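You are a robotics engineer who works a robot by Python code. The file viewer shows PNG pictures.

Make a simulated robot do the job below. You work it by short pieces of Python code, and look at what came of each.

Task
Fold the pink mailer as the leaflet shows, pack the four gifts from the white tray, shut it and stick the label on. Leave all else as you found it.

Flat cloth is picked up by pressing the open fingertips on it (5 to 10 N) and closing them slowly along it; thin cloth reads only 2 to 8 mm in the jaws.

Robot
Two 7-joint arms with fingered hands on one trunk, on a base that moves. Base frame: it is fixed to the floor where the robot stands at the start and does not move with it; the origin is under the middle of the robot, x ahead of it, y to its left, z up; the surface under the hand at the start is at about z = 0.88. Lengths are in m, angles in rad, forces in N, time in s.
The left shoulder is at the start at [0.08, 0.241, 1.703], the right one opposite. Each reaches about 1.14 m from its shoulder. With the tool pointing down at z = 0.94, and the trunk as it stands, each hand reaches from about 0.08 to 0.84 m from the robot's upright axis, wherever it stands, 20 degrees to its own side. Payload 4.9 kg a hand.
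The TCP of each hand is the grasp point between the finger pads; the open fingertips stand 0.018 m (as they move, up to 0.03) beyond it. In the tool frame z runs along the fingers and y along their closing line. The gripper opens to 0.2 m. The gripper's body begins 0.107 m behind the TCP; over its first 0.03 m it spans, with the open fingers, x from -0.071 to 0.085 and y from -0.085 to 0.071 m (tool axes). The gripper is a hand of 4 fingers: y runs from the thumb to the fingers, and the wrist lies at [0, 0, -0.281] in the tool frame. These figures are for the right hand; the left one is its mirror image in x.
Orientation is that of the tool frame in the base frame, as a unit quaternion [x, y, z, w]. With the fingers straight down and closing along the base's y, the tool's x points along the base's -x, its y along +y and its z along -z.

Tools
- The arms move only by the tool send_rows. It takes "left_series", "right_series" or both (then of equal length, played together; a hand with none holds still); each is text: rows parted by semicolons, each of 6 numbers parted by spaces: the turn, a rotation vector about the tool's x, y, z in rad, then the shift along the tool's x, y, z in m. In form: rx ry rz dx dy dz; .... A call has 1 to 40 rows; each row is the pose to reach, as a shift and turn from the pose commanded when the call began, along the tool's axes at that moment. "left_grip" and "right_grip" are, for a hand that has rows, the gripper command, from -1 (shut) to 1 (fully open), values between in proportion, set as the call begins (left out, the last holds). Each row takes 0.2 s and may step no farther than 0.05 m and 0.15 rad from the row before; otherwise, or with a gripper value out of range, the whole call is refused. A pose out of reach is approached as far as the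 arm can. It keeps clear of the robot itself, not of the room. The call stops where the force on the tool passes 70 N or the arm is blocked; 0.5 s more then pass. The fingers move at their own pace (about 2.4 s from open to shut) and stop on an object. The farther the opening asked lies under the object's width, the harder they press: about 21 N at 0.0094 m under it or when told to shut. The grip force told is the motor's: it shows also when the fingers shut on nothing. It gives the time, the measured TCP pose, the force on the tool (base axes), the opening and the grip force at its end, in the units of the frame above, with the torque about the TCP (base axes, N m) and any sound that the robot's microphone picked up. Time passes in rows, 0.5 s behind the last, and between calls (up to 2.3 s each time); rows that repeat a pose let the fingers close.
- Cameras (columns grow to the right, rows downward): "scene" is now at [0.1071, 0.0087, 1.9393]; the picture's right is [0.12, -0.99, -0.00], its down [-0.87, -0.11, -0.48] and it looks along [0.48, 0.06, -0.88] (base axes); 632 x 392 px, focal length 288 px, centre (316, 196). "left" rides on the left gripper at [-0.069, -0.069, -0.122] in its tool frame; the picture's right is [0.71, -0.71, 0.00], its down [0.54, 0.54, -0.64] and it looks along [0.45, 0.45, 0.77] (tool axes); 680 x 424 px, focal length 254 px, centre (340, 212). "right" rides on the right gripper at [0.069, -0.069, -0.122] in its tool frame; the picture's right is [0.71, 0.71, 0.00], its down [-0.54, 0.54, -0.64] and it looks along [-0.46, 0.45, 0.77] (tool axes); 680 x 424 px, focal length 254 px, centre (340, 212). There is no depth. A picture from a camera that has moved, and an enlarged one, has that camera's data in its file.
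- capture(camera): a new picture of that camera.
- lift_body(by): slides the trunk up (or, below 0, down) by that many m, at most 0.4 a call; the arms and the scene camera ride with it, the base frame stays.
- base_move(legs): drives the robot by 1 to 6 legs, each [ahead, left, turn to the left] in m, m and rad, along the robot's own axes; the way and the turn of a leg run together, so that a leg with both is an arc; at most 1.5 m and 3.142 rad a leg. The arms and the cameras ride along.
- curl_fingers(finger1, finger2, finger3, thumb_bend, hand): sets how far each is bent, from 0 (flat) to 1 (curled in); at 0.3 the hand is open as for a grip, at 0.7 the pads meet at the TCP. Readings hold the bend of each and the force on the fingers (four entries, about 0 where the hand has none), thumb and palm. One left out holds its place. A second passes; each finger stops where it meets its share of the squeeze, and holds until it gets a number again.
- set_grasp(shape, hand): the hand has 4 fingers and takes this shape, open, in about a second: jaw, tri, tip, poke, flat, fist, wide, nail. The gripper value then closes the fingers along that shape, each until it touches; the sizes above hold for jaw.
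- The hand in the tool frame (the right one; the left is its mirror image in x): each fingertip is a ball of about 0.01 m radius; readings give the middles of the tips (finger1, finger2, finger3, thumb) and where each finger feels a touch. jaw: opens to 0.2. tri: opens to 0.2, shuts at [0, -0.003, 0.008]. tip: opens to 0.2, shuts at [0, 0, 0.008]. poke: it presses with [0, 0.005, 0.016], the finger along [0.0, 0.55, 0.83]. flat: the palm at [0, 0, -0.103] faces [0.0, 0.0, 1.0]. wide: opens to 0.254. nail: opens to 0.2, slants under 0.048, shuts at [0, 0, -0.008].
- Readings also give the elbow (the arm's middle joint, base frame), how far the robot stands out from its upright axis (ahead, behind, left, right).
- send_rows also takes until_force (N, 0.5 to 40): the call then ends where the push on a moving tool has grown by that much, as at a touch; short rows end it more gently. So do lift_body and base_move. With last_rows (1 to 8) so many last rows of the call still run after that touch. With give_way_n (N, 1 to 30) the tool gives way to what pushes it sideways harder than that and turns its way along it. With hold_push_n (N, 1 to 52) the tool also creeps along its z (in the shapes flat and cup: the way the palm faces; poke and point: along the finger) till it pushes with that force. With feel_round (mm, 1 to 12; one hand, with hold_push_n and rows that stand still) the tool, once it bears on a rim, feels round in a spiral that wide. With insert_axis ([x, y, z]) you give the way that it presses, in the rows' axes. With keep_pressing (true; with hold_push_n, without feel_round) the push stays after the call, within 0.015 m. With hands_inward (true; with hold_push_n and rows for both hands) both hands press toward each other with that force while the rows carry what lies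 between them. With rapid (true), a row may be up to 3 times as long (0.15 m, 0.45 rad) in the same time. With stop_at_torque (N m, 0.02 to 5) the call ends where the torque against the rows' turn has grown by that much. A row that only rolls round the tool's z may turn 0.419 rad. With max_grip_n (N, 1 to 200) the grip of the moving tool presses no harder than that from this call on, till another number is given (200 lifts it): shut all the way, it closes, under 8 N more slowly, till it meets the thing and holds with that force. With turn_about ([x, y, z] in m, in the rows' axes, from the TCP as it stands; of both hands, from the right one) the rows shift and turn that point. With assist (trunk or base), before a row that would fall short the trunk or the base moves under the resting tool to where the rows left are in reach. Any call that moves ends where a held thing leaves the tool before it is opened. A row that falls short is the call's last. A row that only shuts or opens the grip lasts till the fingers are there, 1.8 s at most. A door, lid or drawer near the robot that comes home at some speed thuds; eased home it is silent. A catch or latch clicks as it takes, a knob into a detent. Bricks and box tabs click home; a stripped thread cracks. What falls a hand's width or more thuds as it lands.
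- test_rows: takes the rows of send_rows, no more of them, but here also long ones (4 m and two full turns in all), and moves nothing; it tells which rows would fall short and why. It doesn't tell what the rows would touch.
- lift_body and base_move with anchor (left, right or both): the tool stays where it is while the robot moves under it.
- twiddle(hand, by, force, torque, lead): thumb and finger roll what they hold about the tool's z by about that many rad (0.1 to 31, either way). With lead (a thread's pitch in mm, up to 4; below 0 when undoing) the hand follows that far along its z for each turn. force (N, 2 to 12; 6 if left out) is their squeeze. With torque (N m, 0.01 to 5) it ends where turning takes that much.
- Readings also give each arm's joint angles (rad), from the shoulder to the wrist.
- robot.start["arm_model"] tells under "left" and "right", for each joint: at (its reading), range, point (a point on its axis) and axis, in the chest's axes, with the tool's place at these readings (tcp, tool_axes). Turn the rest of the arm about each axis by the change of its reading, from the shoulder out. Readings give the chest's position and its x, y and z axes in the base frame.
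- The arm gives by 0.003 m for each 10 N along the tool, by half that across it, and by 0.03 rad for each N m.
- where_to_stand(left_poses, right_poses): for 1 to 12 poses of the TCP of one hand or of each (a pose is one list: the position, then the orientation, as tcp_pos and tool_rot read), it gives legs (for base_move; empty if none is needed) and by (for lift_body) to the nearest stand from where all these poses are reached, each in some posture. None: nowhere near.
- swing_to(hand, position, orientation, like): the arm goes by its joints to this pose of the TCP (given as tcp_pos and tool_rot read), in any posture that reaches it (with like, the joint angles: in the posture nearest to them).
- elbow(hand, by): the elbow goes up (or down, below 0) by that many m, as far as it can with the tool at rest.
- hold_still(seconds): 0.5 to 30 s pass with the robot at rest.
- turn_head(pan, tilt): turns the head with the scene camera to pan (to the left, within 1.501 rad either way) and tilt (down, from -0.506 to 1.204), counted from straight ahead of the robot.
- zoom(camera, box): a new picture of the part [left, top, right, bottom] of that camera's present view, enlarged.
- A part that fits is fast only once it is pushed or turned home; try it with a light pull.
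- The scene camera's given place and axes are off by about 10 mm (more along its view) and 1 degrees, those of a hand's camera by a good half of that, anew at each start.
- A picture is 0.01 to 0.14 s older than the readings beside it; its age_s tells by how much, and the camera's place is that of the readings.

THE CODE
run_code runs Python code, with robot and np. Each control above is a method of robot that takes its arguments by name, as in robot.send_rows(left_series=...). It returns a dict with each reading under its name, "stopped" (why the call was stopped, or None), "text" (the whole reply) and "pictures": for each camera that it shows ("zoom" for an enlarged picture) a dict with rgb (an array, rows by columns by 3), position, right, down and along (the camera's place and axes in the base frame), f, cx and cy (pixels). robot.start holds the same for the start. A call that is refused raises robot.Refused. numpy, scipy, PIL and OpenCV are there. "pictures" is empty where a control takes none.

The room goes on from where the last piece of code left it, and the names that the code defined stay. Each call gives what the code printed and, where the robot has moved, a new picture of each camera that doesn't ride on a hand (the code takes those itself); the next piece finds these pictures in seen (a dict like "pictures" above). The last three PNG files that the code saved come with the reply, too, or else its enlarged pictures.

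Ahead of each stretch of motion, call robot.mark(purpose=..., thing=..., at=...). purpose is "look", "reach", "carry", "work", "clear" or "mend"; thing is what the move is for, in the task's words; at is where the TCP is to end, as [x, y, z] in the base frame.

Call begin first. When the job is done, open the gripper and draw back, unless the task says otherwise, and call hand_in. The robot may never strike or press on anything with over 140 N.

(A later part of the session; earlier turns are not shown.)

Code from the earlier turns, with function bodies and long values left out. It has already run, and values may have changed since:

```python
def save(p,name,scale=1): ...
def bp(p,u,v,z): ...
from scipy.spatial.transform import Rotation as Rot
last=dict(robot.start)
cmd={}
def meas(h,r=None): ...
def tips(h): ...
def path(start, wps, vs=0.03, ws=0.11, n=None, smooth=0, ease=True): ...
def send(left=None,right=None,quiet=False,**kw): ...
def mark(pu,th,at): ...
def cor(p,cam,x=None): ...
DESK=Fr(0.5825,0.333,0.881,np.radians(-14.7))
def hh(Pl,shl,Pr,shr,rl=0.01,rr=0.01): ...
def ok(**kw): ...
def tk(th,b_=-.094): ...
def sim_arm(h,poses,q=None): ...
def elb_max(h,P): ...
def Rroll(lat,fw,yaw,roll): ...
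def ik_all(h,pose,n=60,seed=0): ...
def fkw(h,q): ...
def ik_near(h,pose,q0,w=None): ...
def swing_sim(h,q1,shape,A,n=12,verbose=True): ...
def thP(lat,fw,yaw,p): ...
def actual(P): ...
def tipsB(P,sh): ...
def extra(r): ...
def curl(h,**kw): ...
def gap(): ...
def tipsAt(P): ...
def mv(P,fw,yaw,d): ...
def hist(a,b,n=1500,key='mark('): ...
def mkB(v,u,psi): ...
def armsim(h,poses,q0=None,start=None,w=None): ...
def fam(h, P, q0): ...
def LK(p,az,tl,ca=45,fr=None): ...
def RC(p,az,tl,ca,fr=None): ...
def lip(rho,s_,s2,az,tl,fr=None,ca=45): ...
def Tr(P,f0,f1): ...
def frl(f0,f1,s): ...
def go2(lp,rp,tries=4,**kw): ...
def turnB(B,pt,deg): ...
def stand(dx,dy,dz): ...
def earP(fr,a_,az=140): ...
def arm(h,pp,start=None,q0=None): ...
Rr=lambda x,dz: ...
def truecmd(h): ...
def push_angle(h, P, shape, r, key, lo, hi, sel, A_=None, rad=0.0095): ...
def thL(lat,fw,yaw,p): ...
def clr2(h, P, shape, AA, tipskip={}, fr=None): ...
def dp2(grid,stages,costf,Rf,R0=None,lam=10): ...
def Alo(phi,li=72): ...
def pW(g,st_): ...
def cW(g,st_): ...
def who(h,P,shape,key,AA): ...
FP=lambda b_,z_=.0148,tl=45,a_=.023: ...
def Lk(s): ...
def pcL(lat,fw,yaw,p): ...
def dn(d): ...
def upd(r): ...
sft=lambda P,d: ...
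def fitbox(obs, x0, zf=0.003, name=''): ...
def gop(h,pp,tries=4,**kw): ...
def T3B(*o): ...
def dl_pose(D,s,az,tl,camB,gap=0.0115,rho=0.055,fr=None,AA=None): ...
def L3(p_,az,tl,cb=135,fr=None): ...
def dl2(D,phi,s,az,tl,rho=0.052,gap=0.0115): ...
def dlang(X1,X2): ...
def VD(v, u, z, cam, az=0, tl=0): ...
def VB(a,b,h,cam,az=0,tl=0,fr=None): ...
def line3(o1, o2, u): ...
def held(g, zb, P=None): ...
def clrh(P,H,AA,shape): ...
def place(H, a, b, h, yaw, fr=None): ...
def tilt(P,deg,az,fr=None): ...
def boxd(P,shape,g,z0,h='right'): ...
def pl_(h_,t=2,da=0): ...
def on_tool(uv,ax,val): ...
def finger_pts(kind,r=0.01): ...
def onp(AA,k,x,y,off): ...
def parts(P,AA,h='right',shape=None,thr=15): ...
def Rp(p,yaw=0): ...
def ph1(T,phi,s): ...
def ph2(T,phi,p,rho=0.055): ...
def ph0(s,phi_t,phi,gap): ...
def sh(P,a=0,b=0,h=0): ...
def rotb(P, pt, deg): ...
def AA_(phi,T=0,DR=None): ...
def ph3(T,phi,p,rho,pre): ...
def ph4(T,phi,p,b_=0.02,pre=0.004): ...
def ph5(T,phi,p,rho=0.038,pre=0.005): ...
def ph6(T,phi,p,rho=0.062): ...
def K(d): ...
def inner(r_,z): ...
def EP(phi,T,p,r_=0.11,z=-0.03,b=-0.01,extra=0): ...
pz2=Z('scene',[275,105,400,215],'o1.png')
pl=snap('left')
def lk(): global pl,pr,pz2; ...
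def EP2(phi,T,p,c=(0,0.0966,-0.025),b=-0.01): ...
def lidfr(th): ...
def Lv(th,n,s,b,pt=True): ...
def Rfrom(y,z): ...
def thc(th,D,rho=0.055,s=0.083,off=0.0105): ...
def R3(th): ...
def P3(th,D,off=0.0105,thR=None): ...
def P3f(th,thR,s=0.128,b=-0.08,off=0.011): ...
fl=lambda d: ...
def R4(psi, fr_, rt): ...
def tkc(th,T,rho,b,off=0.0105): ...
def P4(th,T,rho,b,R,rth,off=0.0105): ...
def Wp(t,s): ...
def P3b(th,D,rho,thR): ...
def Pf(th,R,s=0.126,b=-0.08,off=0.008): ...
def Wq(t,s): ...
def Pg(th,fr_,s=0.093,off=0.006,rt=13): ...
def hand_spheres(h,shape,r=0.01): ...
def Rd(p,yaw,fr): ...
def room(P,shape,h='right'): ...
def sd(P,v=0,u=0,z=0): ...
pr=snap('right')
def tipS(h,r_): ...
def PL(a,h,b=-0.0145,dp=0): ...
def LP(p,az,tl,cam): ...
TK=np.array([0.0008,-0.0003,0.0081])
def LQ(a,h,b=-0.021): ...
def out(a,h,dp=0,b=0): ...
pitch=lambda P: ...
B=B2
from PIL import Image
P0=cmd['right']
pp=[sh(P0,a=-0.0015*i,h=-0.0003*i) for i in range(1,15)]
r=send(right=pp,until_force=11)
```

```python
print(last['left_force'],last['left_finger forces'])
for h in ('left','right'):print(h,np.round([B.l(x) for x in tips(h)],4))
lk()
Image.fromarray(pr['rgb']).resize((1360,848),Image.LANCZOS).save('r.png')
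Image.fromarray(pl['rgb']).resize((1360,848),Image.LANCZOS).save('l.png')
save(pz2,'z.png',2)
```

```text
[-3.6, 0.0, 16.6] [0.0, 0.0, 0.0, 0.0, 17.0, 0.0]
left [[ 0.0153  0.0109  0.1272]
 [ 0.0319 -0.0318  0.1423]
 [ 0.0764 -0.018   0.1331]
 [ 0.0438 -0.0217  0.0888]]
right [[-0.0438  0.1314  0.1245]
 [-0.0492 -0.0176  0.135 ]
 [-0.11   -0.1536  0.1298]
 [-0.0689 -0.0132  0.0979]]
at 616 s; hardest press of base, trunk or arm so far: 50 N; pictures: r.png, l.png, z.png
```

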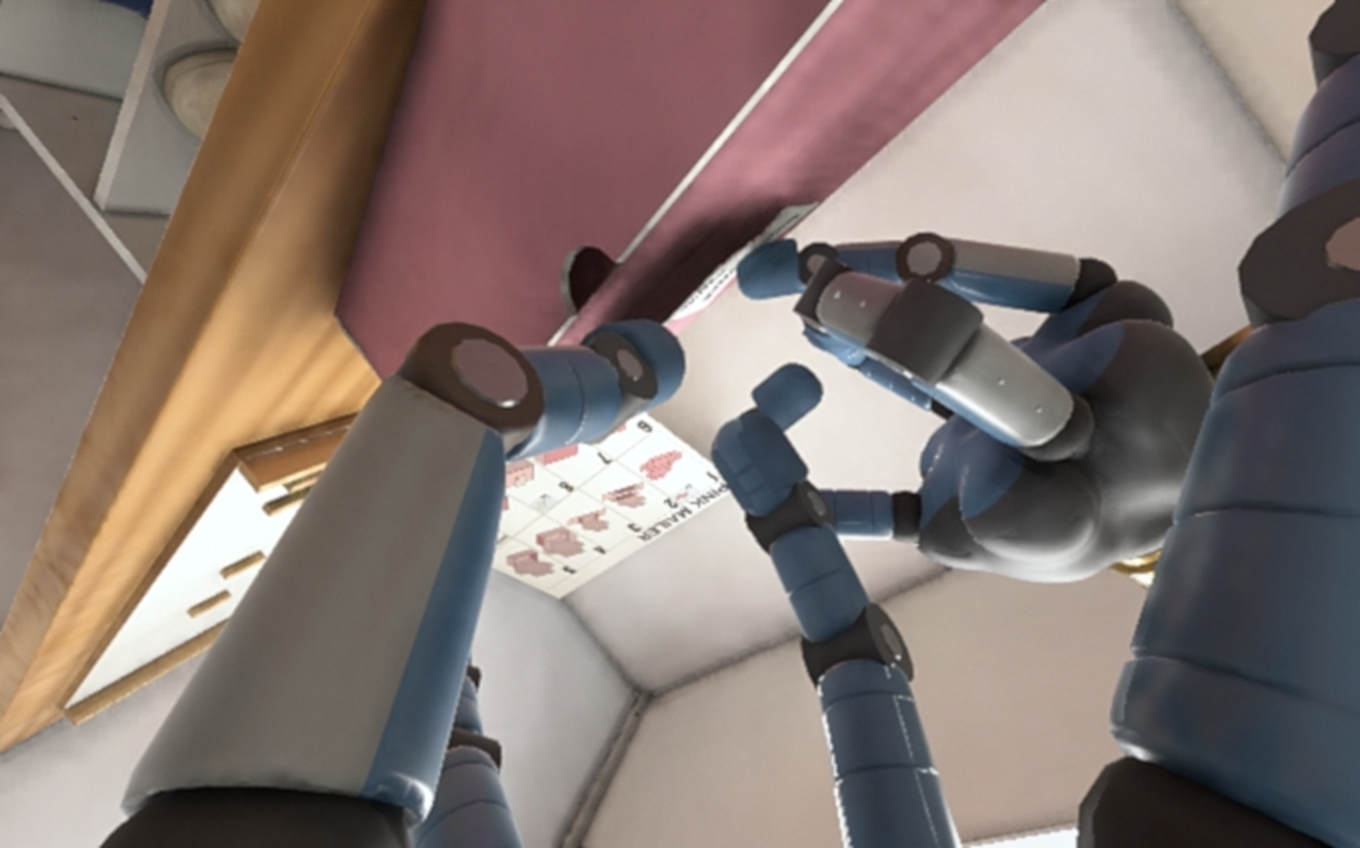

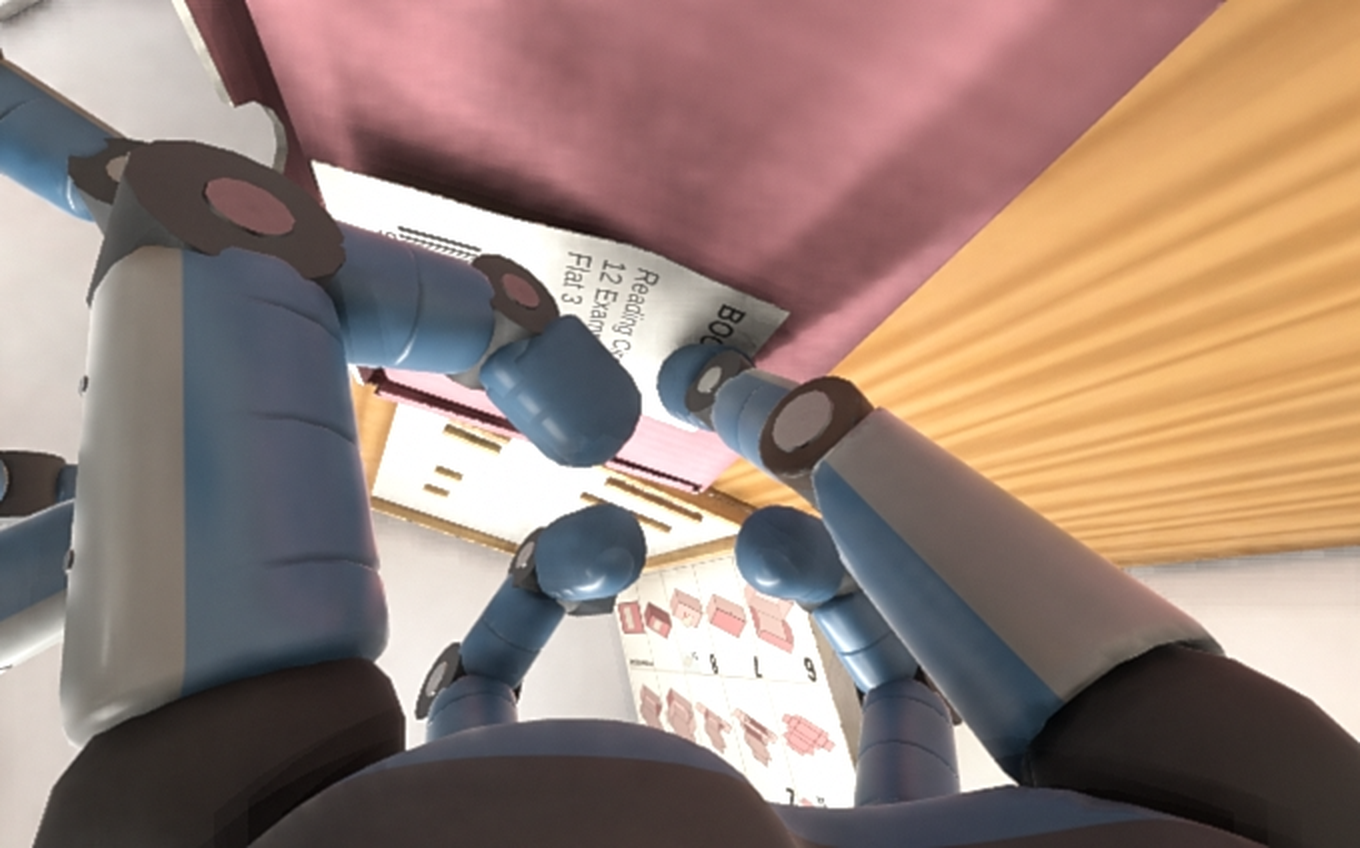

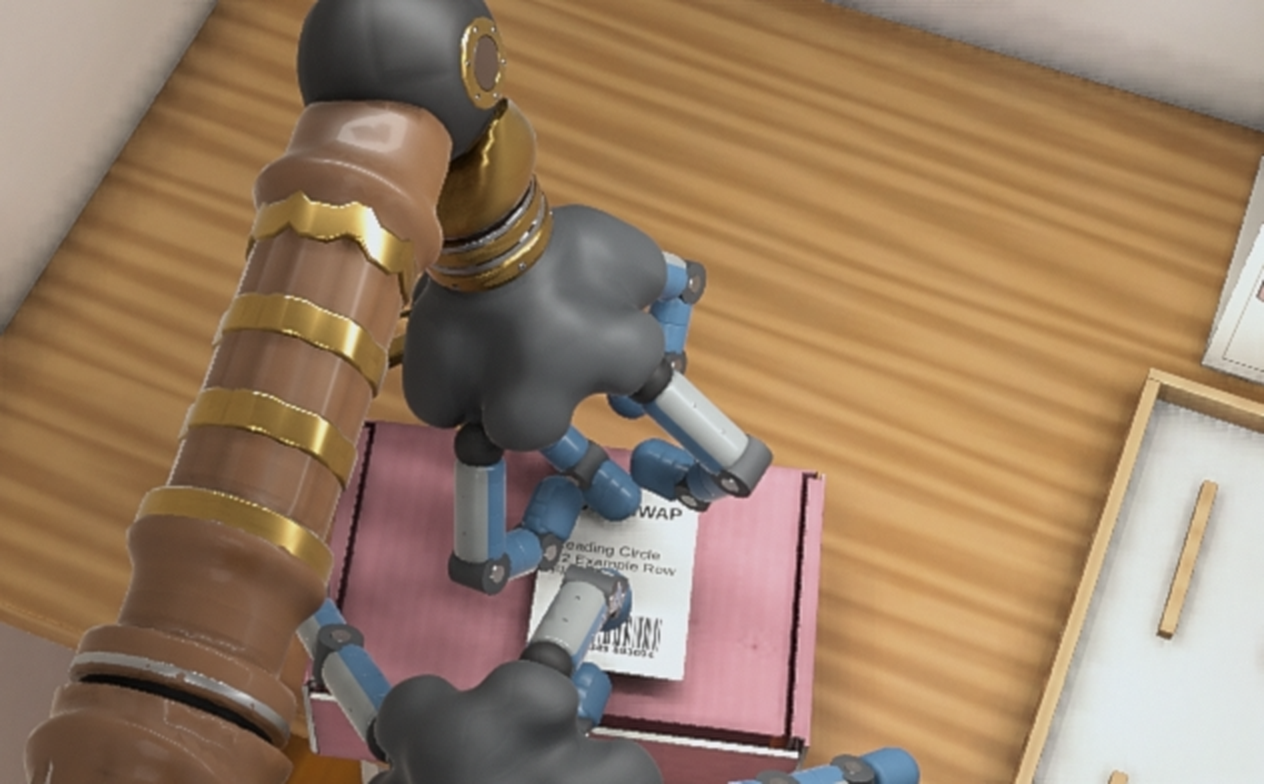

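```python
print('near-left', T3B((pz2,'scene',527,662),(pl,'left',313,160)))
print('near-right', T3B((pz2,'scene',684,680),(pl,'left',358,380)))
for nm,(u,v) in dict(farleft=(789,312)).items():
    print(nm,B.l(bp(cor(pl,'left'),u/2,v/2,B.w(0,0,0.077)[2])).round(4))
for nm,(u,v,h) in dict(nr=(684,680,0.087),fr=(699,505,0.078)).items():
    print(nm,B.l(bp(cor(pz2,'scene'),u/2,v/2,B.w(0,0,h)[2])).round(4))
cmd['right']=truecmd('right');P0=cmd['right']
print('desk',DESK.l(P0[0]).round(3),'wrist',DESK.l(P0[0]+P0[1]@np.array([0,0,-0.281])).round(3))
for (da,db,dh,yw) in [(-0.08,-0.16,0.04,0),(-0.07,-0.2,0.05,0),(-0.08,-0.2,0.06,10),(-0.1,-0.2,0.06,10)]:
    P1=sh(P0,a=-0.025,b=-0.01,h=0.012)
    P2=sh(P0,a=da,b=db,h=dh);P2=(P2[0],Rot.from_euler('z',-yw,degrees=True).as_matrix()@P2[1])
    pp=path(P0,[P1,P2],vs=0.025,smooth=2)
    print(da,db,dh,len(pp),ok(right=pp),room(P2,'jaw'),DESK.l(P2[0]).round(3));arm('right',pp)
    print([hh(LQ(a,h,b),'poke',P2,'jaw',0.01,0.11) for a,h,b in[(-0.04,0.1,-0.046),(-0.11,0.06,-0.02)]])
```

```text
near-left (array([-0.0577,  0.0148,  0.089 ]), array([0.0007, 0.0007]))
near-right (array([-0.0613, -0.0614,  0.1007]), array([0.001, 0.001]))
farleft [0.0569 0.013  0.077 ]
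nr [-0.055  -0.0615  0.087 ]
fr [ 0.0509 -0.0603  0.078 ]
desk [ 0.028 -0.402  0.122] wrist [-0.219 -0.405  0.257]
-0.08 -0.16 0.04 9 every row is in reach {'rwall': 0.4518, 'low': 0.1366, 'disp': 0.3738} [-0.01  -0.577  0.162]
right err 0.0000 j6 -1.12 -0.9 j7 1.05 1.19 j5 -1.09 -1.0 j4min 1.88 elb x> -0.12 |y|> 0.25 u [0.79 0.87] wrist x> 0.24 wrist u [0.43 0.58]
[26, -16]
-0.07 -0.2 0.05 11 every row is in reach {'rwall': 0.4154, 'low': 0.1443, 'disp': 0.3365} [ 0.009 -0.613  0.172]
right err 0.0000 j6 -1.12 -0.85 j7 0.96 1.19 j5 -1.08 -0.89 j4min 1.88 elb x> -0.13 |y|> 0.25 u [0.79 0.88] wrist x> 0.24 wrist u [0.43 0.62]
[16, 21]
-0.08 -0.2 0.06 11 every row is in reach {'rwall': 0.4288, 'low': 0.1554, 'disp': 0.3436} [-0.001 -0.616  0.182]
right err 0.0000 j6 -1.14 -1.04 j7 1.09 1.2 j5 -1.1 -1.04 j4min 1.88 elb x> -0.12 |y|> 0.25 u [0.79 0.85] wrist x> 0.25 wrist u [0.43 0.58]
[10, 31]
-0.1 -0.2 0.06 11 every row is in reach {'rwall': 0.4239, 'low': 0.1572, 'disp': 0.3527} [-0.02  -0.621  0.182]
right err 0.0000 j6 -1.14 -1.04 j7 1.13 1.2 j5 -1.1 -1.07 j4min 1.88 elb x> -0.13 |y|> 0.25 u [0.79 0.87] wrist x> 0.23 wrist u [0.43 0.58]
[24, 25]
at 616 s; hardest press of base, trunk or arm so far: 50 N; pictures: scene
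```

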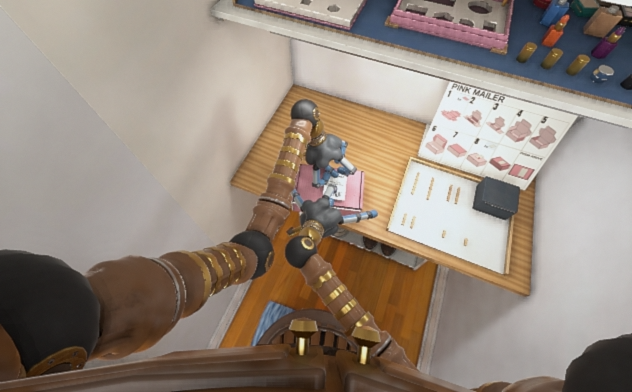

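```python
cmd['left']=truecmd('left')
print(B.l(cmd['left'][0]+cmd['left'][1]@TK).round(4))
for tgt in [(0.0,0.1,-0.023),(-0.04,0.1,-0.023),(-0.04,0.1,0.002),(-0.04,0.1,-0.048),(0.045,0.1,0.002),(0.045,0.1,-0.048),(-0.105,0.1,-0.02),(-0.105,0.055,-0.02)]:
    pp=path(cmd['left'],[LQ(*tgt)])
    print(tgt,ok(left=pp));arm('left',pp)
for (da,db,dh,yw) in [(-0.05,-0.26,0.06,10),(-0.04,-0.28,0.06,15),(-0.06,-0.28,0.05,10)]:
    P1=sh(P0,a=-0.022,b=-0.012,h=0.012)
    P2=sh(P0,a=da,b=db,h=dh);P2=(P2[0],Rot.from_euler('z',-yw,degrees=True).as_matrix()@P2[1])
    pp=path(P0,[P1,P2],vs=0.03,smooth=2)
    print(da,db,dh,len(pp),ok(right=pp),room(P2,'jaw'),DESK.l(P2[0]).round(3));arm('right',pp)
    print([hh(LQ(a,h,b),'poke',P2,('TIP',0.02)) for a,h,b in[(-0.04,0.1,-0.046),(-0.11,0.06,-0.02)]],[hh(cmd['left'],'poke',p_,('TIP',0.02)) for p_ in pp])
```

```text
[ 0.0443 -0.021   0.0793]
(0.0, 0.1, -0.023) every row is in reach
left err 0.0000 j6 -1.79 -1.76 j7 -1.78 -1.75 j5 0.32 0.34 j4min 1.44 elb x> 0.23 |y|> 0.18 u [0.31 0.31] wrist x> 0.64 wrist u [0.28 0.29]
(-0.04, 0.1, -0.023) every row is in reach
left err 0.0000 j6 -1.81 -1.75 j7 -1.78 -1.7 j5 0.33 0.36 j4min 1.45 elb x> 0.2 |y|> 0.18 u [0.31 0.31] wrist x> 0.6 wrist u [0.28 0.3 ]
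(-0.04, 0.1, 0.002) every row is in reach
left err 0.0000 j6 -1.83 -1.76 j7 -1.79 -1.75 j5 0.33 0.36 j4min 1.46 elb x> 0.19 |y|> 0.18 u [0.3  0.31] wrist x> 0.6 wrist u [0.27 0.27]
(-0.04, 0.1, -0.048) every row is in reach
left err 0.0000 j6 -1.79 -1.75 j7 -1.77 -1.67 j5 0.33 0.35 j4min 1.45 elb x> 0.2 |y|> 0.18 u [0.31 0.32] wrist x> 0.6 wrist u [0.29 0.32]
(0.045, 0.1, 0.002) every row is in reach
left err 0.0000 j6 -1.78 -1.78 j7 -1.83 -1.83 j5 0.31 0.31 j4min 1.4 elb x> 0.27 |y|> 0.18 u [0.3 0.3] wrist x> 0.68 wrist u [0.25 0.25]
(0.045, 0.1, -0.048) every row is in reach
left err 0.0000 j6 -1.74 -1.74 j7 -1.76 -1.76 j5 0.31 0.31 j4min 1.37 elb x> 0.28 |y|> 0.16 u [0.32 0.32] wrist x> 0.68 wrist u [0.3 0.3]
(-0.105, 0.1, -0.02) every row is in reach
left err 0.0000 j6 -1.82 -1.76 j7 -1.77 -1.64 j5 0.33 0.39 j4min 1.48 elb x> 0.14 |y|> 0.18 u [0.3  0.31] wrist x> 0.53 wrist u [0.28 0.31]
(-0.105, 0.055, -0.02) every row is in reach
left err 0.0000 j6 -1.74 -1.72 j7 -1.78 -1.68 j5 0.33 0.38 j4min 1.46 elb x> 0.13 |y|> 0.18 u [0.3  0.31] wrist x> 0.53 wrist u [0.28 0.31]
-0.05 -0.26 0.06 11 every row is in reach {'rwall': 0.378, 'low': 0.1495, 'disp': 0.2795} [ 0.043 -0.666  0.182]
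right err 0.0000 j6 -1.13 -0.93 j7 0.97 1.18 j5 -1.08 -0.88 j4min 1.88 elb x> -0.11 |y|> 0.25 u [0.79 0.85] wrist x> 0.28 wrist u [0.44 0.63]
[49, 85] [21, 6, -4, 13, 39, 53, 47, 53, 68, 85, 100]
-0.04 -0.28 0.06 12 every row is in reach {'rwall': 0.3657, 'low': 0.1495, 'disp': 0.2588} [ 0.058 -0.683  0.182]
right err 0.0000 j6 -1.13 -0.98 j7 1.0 1.19 j5 -1.08 -0.9 j4min 1.87 elb x> -0.1 |y|> 0.25 u [0.79 0.84] wrist x> 0.29 wrist u [0.43 0.62]
[69, 82] [21, 6, -8, 8, 34, 46, 37, 41, 55, 76, 96, 113]
-0.06 -0.28 0.05 12 every row is in reach {'rwall': 0.3561, 'low': 0.1395, 'disp': 0.2642} [ 0.038 -0.688  0.172]
right err 0.0000 j6 -1.13 -0.88 j7 0.99 1.19 j5 -1.08 -0.86 j4min 1.87 elb x> -0.13 |y|> 0.25 u [0.79 0.86] wrist x> 0.27 wrist u [0.43 0.65]
[72, 98] [21, 7, -3, 11, 36, 59, 54, 59, 71, 89, 107, 123]
at 616 s; hardest press of base, trunk or arm so far: 50 N; pictures: scene
```

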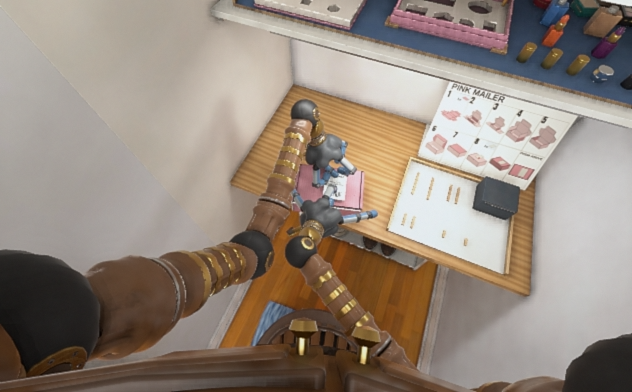

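```python
def yw_(P,d):return P[0],Rot.from_euler('z',-d,degrees=True).as_matrix()@P[1]
P1=sh(P0,a=-0.05,b=-0.012,h=0.003)
Pm=yw_(sh(P0,a=-0.06,b=-0.15,h=0.02),3)
P2=yw_(sh(P0,a=-0.06,b=-0.28,h=0.05),10)
pp=path(P0,[P1,Pm,P2],vs=0.03,smooth=2)
cl=[hh(meas('left'),'poke',p_,('TIP',0.02)) for p_ in pp];o=ok(right=pp)
print(len(pp),o,cl);arm('right',pp)
print([np.round(B.l(p_[0]+p_[1]@np.array([0.146,0,-0.0134])),3).tolist() for p_ in pp])
if min(cl)>=20 and o.startswith('every'):
    mark('clear','label',P2[0])
    r=send(right=pp)
    lk();save(pz2,'z.png',2)
    Image.fromarray(pr['rgb']).resize((1360,848),Image.LANCZOS).save('r.png')
```

```text
13 every row is in reach [33, 31, 28, 26, 34, 51, 73, 80, 78, 84, 96, 110, 123]
right err 0.0000 j6 -1.14 -0.89 j7 1.0 1.23 j5 -1.12 -0.86 j4min 1.85 elb x> -0.13 |y|> 0.25 u [0.79 0.87] wrist x> 0.26 wrist u [0.43 0.65]
[[-0.059, 0.125, 0.126], [-0.076, 0.116, 0.127], [-0.088, 0.099, 0.13], [-0.093, 0.075, 0.133], [-0.094, 0.049, 0.136], [-0.094, 0.021, 0.139], [-0.094, -0.006, 0.143], [-0.092, -0.033, 0.148], [-0.09, -0.061, 0.153], [-0.086, -0.088, 0.159], [-0.083, -0.115, 0.165], [-0.08, -0.138, 0.17], [-0.078, -0.156, 0.174]]
t 619.7 stopped: None
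  | right joints allow a turn about the tool's z of: [1.222, -4.887]
  | hardest press of base, trunk or arm so far: 50 N
  | stops so far: 3
  right tcp [0.4432, -0.3436, 1.0526] F [-0.3, 0.3, 0.4] M [-0.01, 0.05, -0.02] w 0.0221 ff [0.0, 0.1, 0.0, 0.1, 0.0, 0.0] q [-0.265, -0.595, -0.031, 2.213, -0.857, -0.876, 0.993] elb [-0.1807, -0.3619, 1.2086] dcmd [-1.8 -1.1 -0.8]
at 620 s; hardest press of base, trunk or arm so far: 50 N; pictures: scene, z.png, r.png
```

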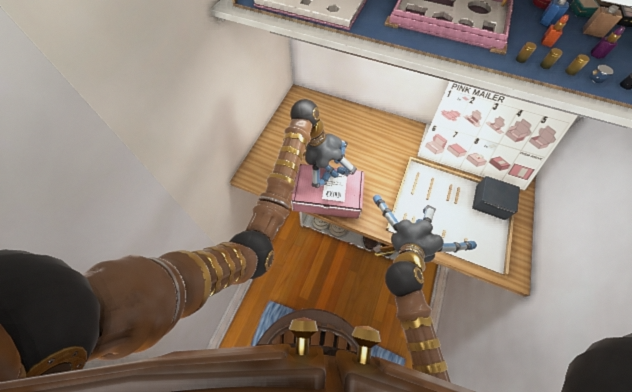

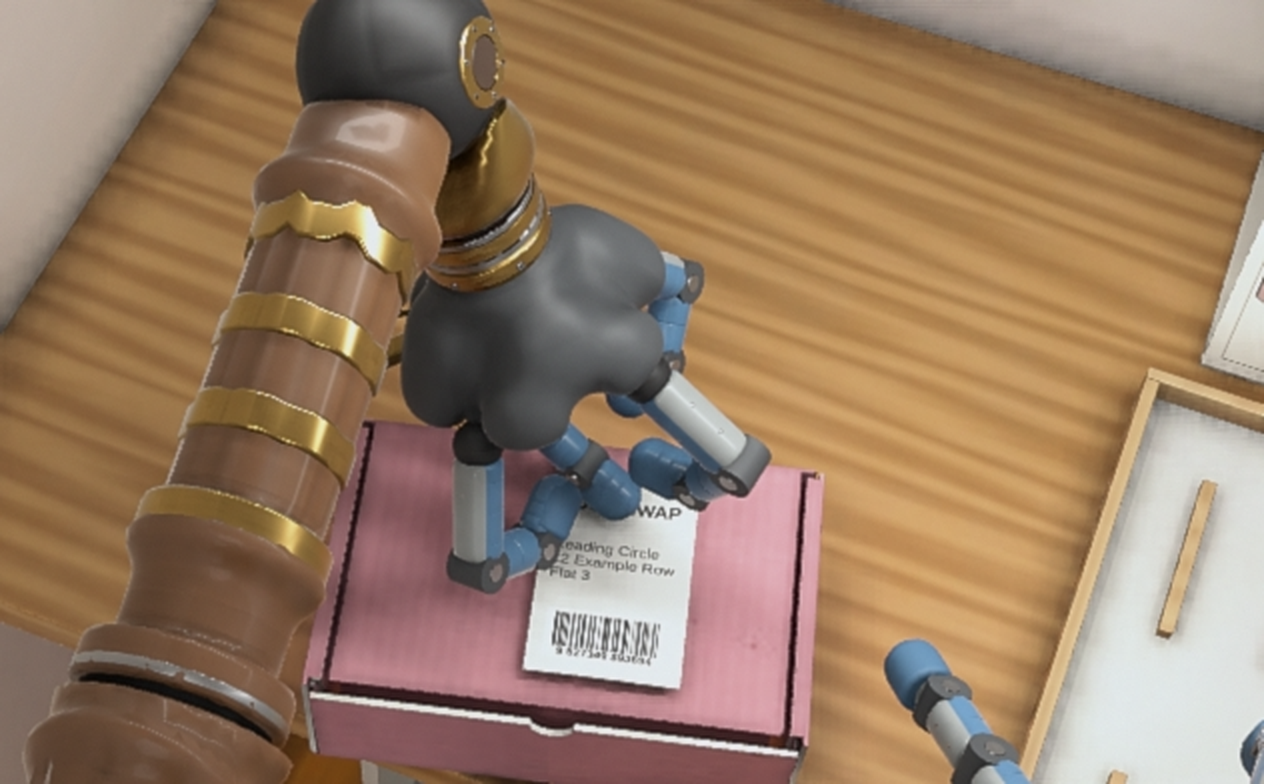

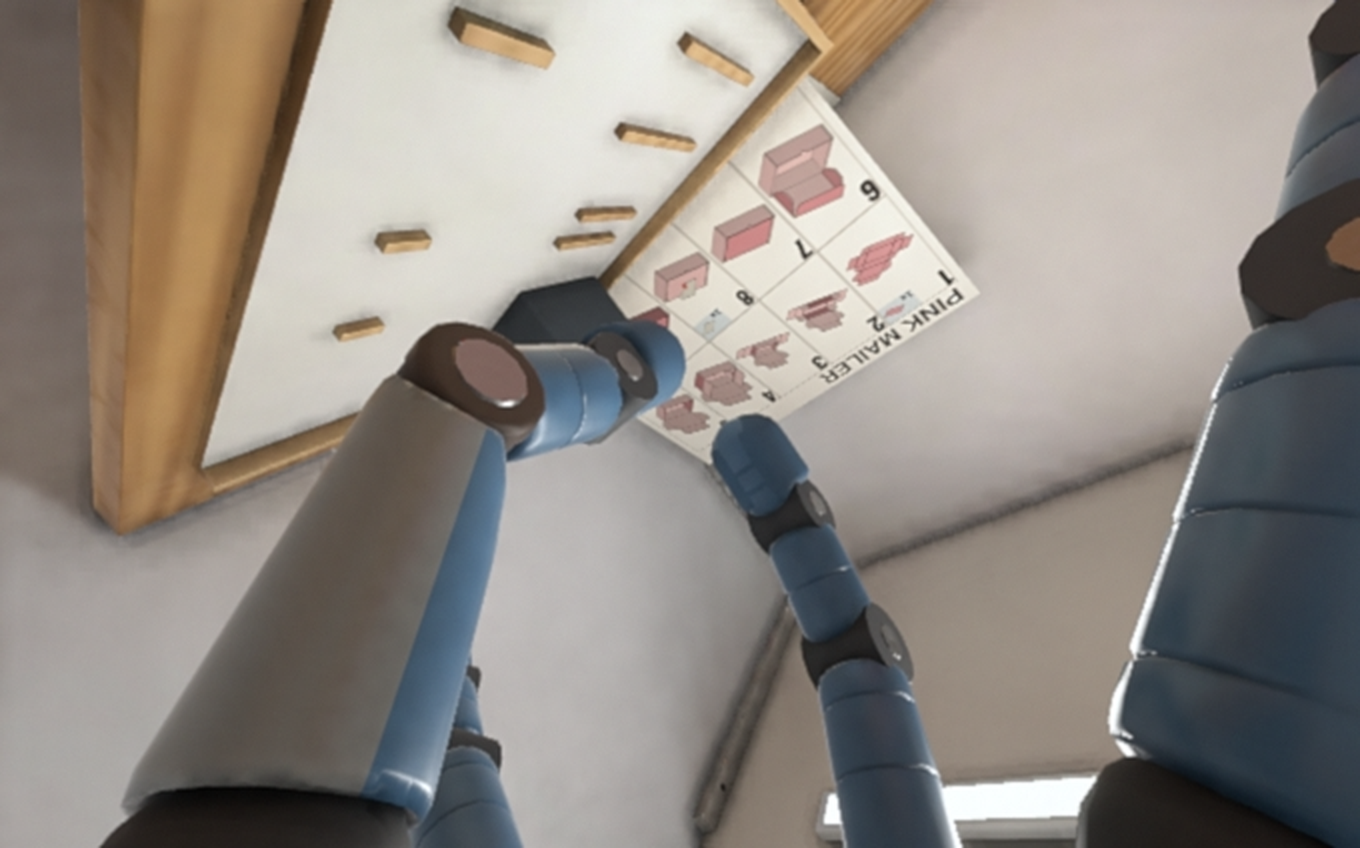

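```python
cmd['left']=truecmd('left')
def tipB():return B.l(tips('left')[3]).round(4)
def cmdB():return B.l(cmd['left'][0]+cmd['left'][1]@TK)
def dab(a,b,hd,hv=0.101,hold=1):
    c=cmdB()
    P=[LQ(c[0],0.092,c[1]),LQ(c[0]+0.2*(a-c[0]),hv,c[1]+0.2*(b-c[1])),LQ(c[0]+0.85*(a-c[0]),hv,c[1]+0.85*(b-c[1])),LQ(a,0.094,b),LQ(a,0.088,b),LQ(a,hd+0.001,b),LQ(a,hd,b)]+[LQ(a,hd,b)]*hold
    return P
print(cmdB().round(4),tipB())
pp=dab(0.012,-0.023,0.083)
print(ok(left=pp))
mark('work','label',pp[-1][0])
r=send(left=pp);print(tipB(),r['left_force'])
lk();save(pz2,'z.png',2)
Image.fromarray(pl['rgb']).resize((1360,848),Image.LANCZOS).save('l.png')
```

```text
[ 0.0442 -0.021   0.0778] [ 0.0435 -0.0215  0.0888]
every row is in reach
t 621.7 stopped: None
  | left joints allow a turn about the tool's z of: [1.222, -5.934]
  | hardest press of base, trunk or arm so far: 50 N
  | stops so far: 3
  left tcp [0.5838, -0.0681, 0.9762] F [1.8, 2.1, 6.7] M [0.02, 0.06, 0.0] w 0.0 ff [0.0, 0.1, 0.1, 0.0, 6.9, 0.0] q [-0.4, 0.307, 0.208, 1.485, 0.328, -1.758, -1.763] elb [0.1928, 0.114, 1.1891] dcmd [0.8 0.6 3.2]
[ 0.0118 -0.0229  0.088 ] [1.8, 2.1, 6.7]
at 622 s; hardest press of base, trunk or arm so far: 50 N; pictures: scene, z.png, l.png
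```

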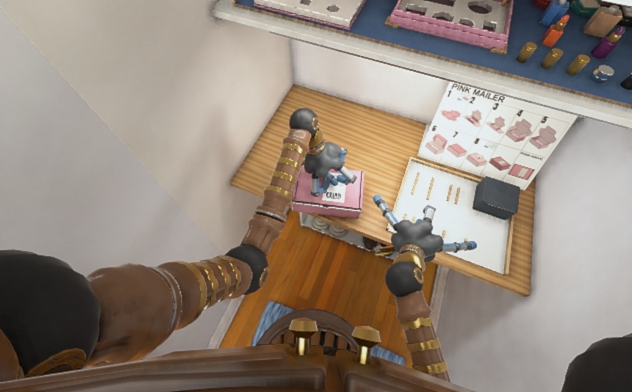

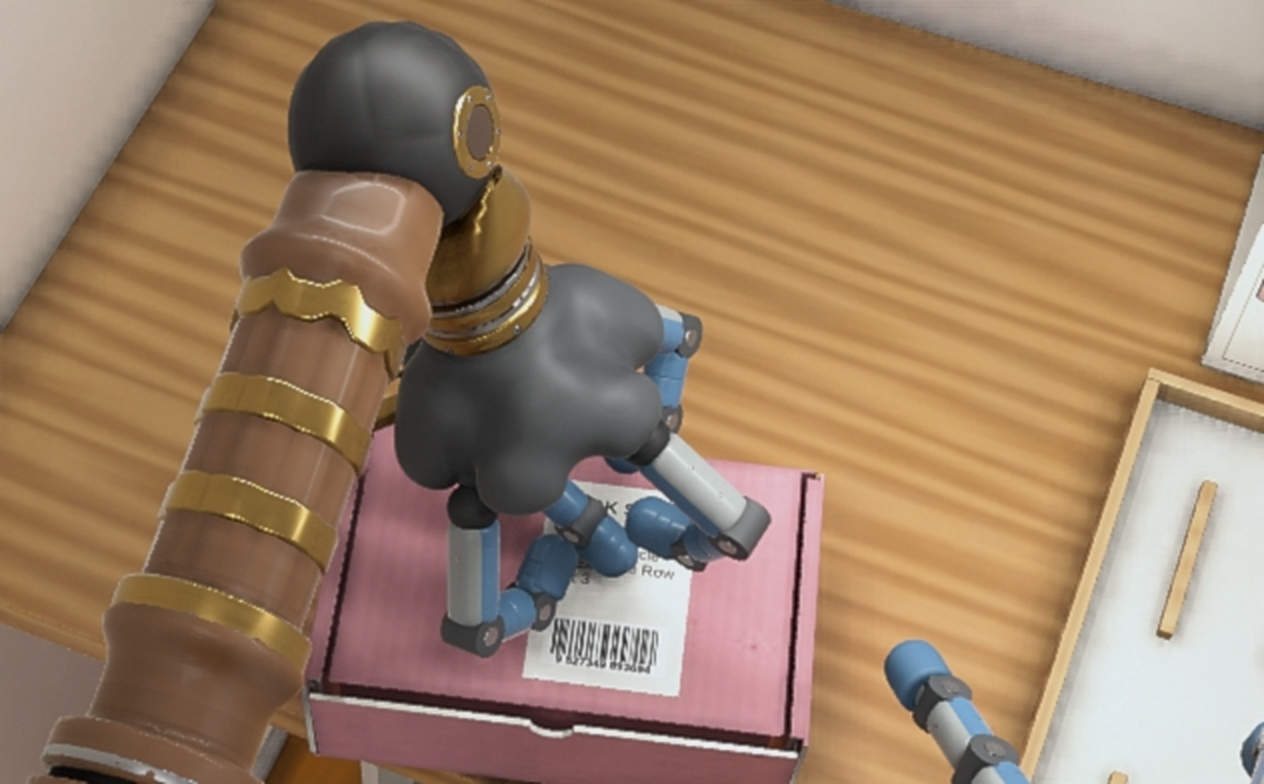

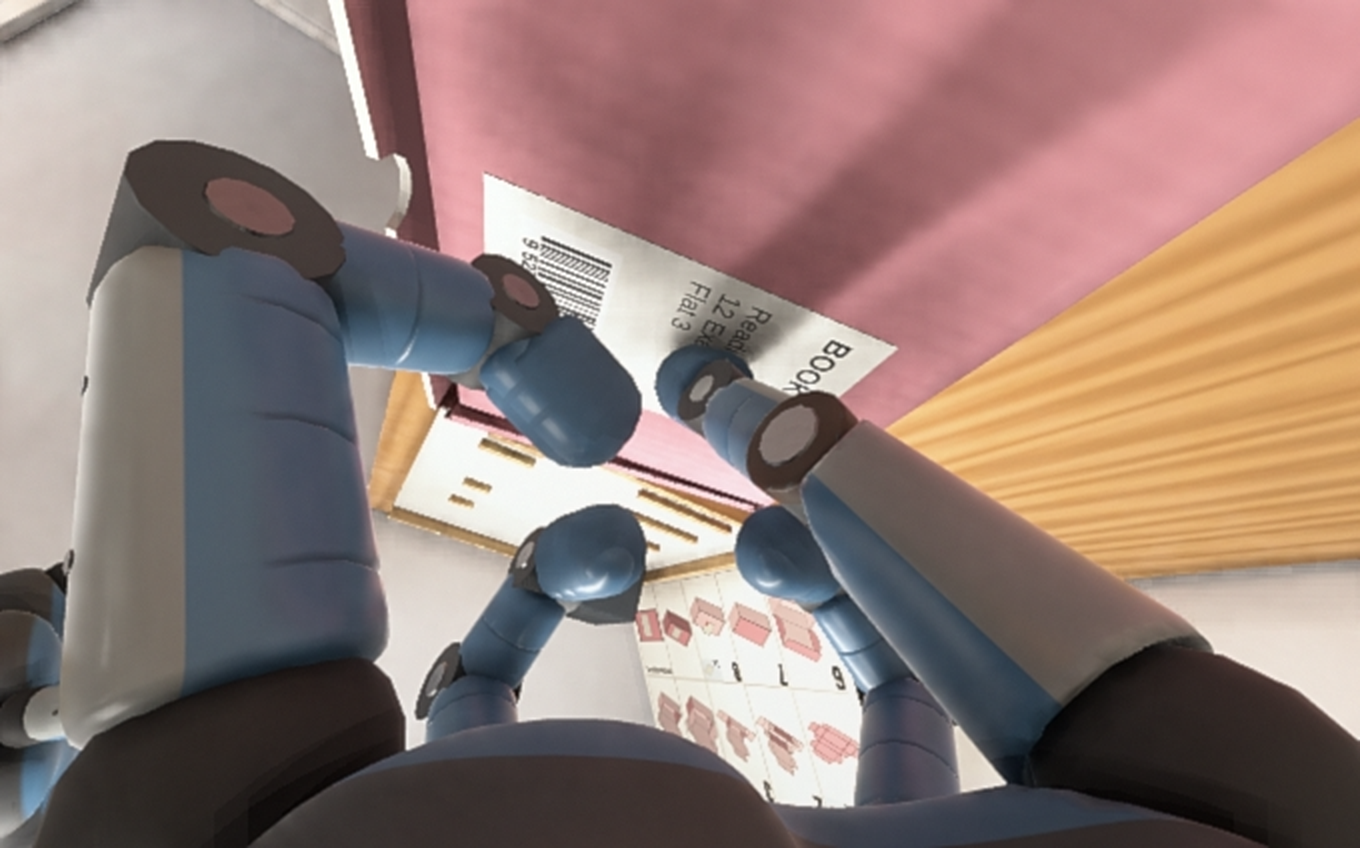

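```python
hd=0.081
for a,b in [(-0.013,-0.023),(-0.041,-0.023)]:
    pp=dab(a,b,hd,hv=0.099,hold=0)
    mark('work','label',pp[-1][0])
    r=send(left=pp,quiet=True);print(a,b,r['stopped'],tipB(),r['left_force'])
    if r['stopped']:break
lk();save(pz2,'z.png',2)
Image.fromarray(pl['rgb']).resize((1360,848),Image.LANCZOS).save('l.png')
```

```text
-0.013 -0.023 None [-0.0141 -0.0243  0.087 ] [1.0, 0.9, 5.7]
-0.041 -0.023 None [-0.0426 -0.0243  0.0866] [0.2, 2.1, 6.9]
at 625 s; hardest press of base, trunk or arm so far: 50 N; pictures: scene, z.png, l.png
```

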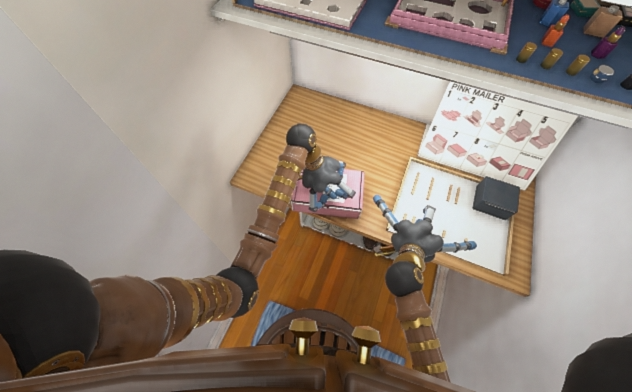

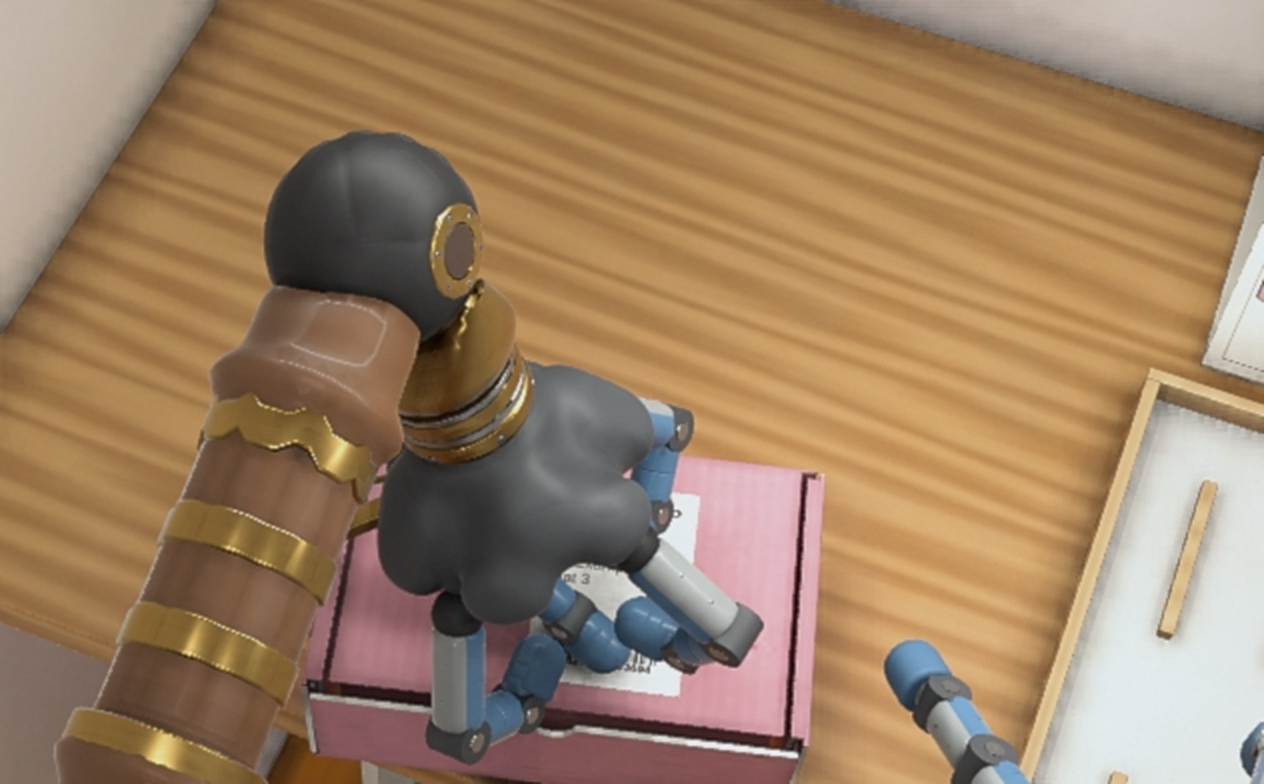

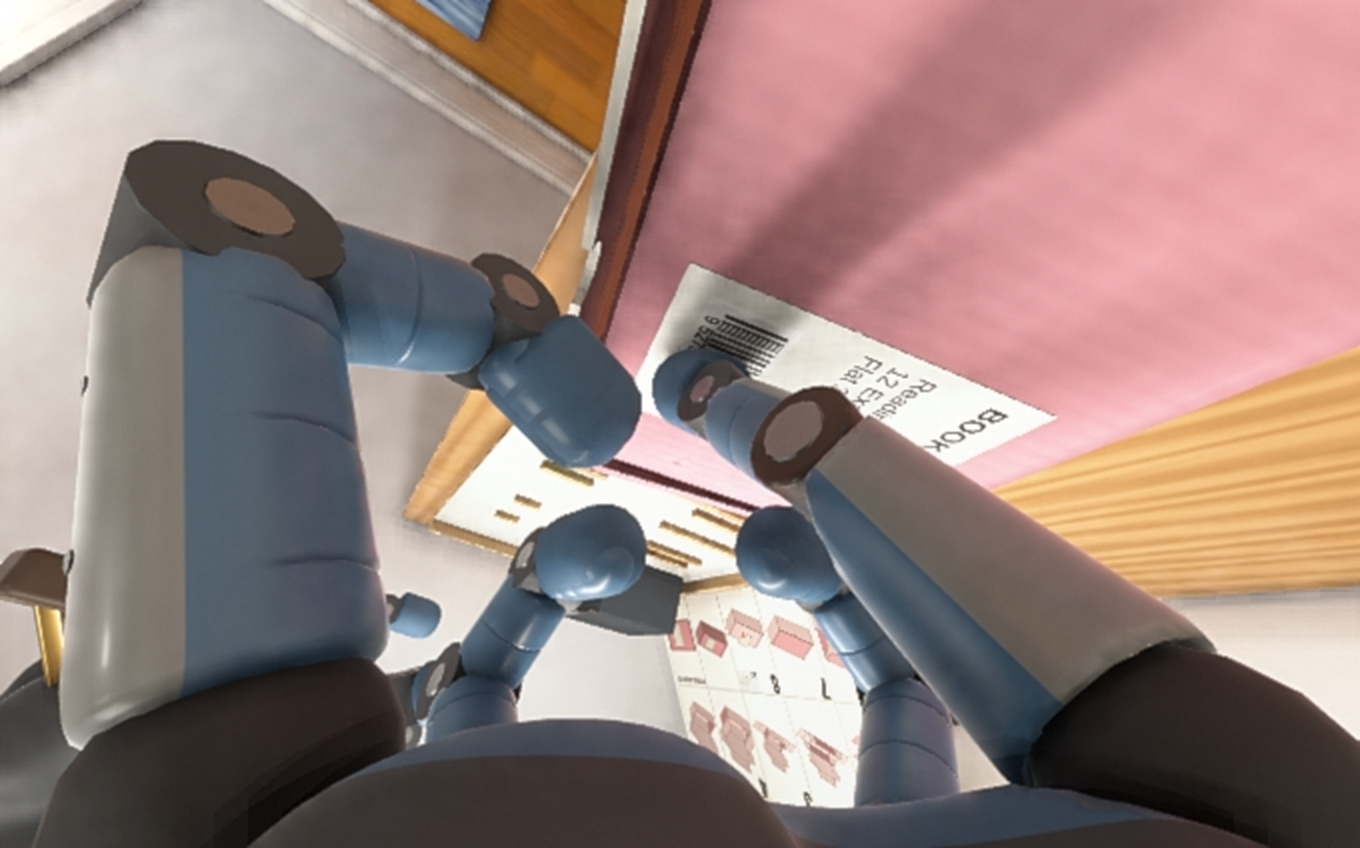

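```python
for a,b in [(-0.041,-0.047),(-0.011,-0.047),(0.017,-0.047),(0.044,-0.047),(0.044,0.002),(0.017,0.002),(-0.011,0.002),(-0.041,0.002)]:
    hd=0.0800+0.022*a
    pp=dab(a,b,hd,hv=0.098,hold=0)
    mark('work','label',pp[-1][0])
    r=send(left=pp,quiet=True);print(a,b,r['stopped'],tipB(),r['left_force'],[l for l in r['text'].split('\n') if 'sound' in l or 'heard' in l])
    if r['stopped'] or r['left_force'][2]>16 or r['left_force'][2]<3:break
lk();save(pz2,'z.png',2)
Image.fromarray(pl['rgb']).resize((1360,848),Image.LANCZOS).save('l.png')
```

```text
-0.041 -0.047 None [-0.0437 -0.0487  0.0877] [1.1, 3.1, 8.2] []
-0.011 -0.047 None [-0.0133 -0.0487  0.0874] [0.2, 2.6, 8.4] []
0.017 -0.047 None [ 0.0157 -0.0491  0.089 ] [-0.7, 2.9, 6.4] []
0.044 -0.047 None [ 0.0409 -0.0493  0.0898] [-0.4, 1.7, 7.8] []
0.044 0.002 None [ 0.0433 -0.0007  0.0912] [-0.5, 2.1, 8.7] []
0.017 0.002 None [0.0164 0.0019 0.088 ] [0.3, 2.8, 7.4] []
-0.011 0.002 None [-0.0104 -0.0002  0.0869] [0.3, 2.5, 8.2] []
-0.041 0.002 None [-0.0421 -0.0001  0.0877] [1.1, 1.5, 6.4] []
at 641 s; hardest press of base, trunk or arm so far: 50 N; pictures: scene, z.png, l.png
```

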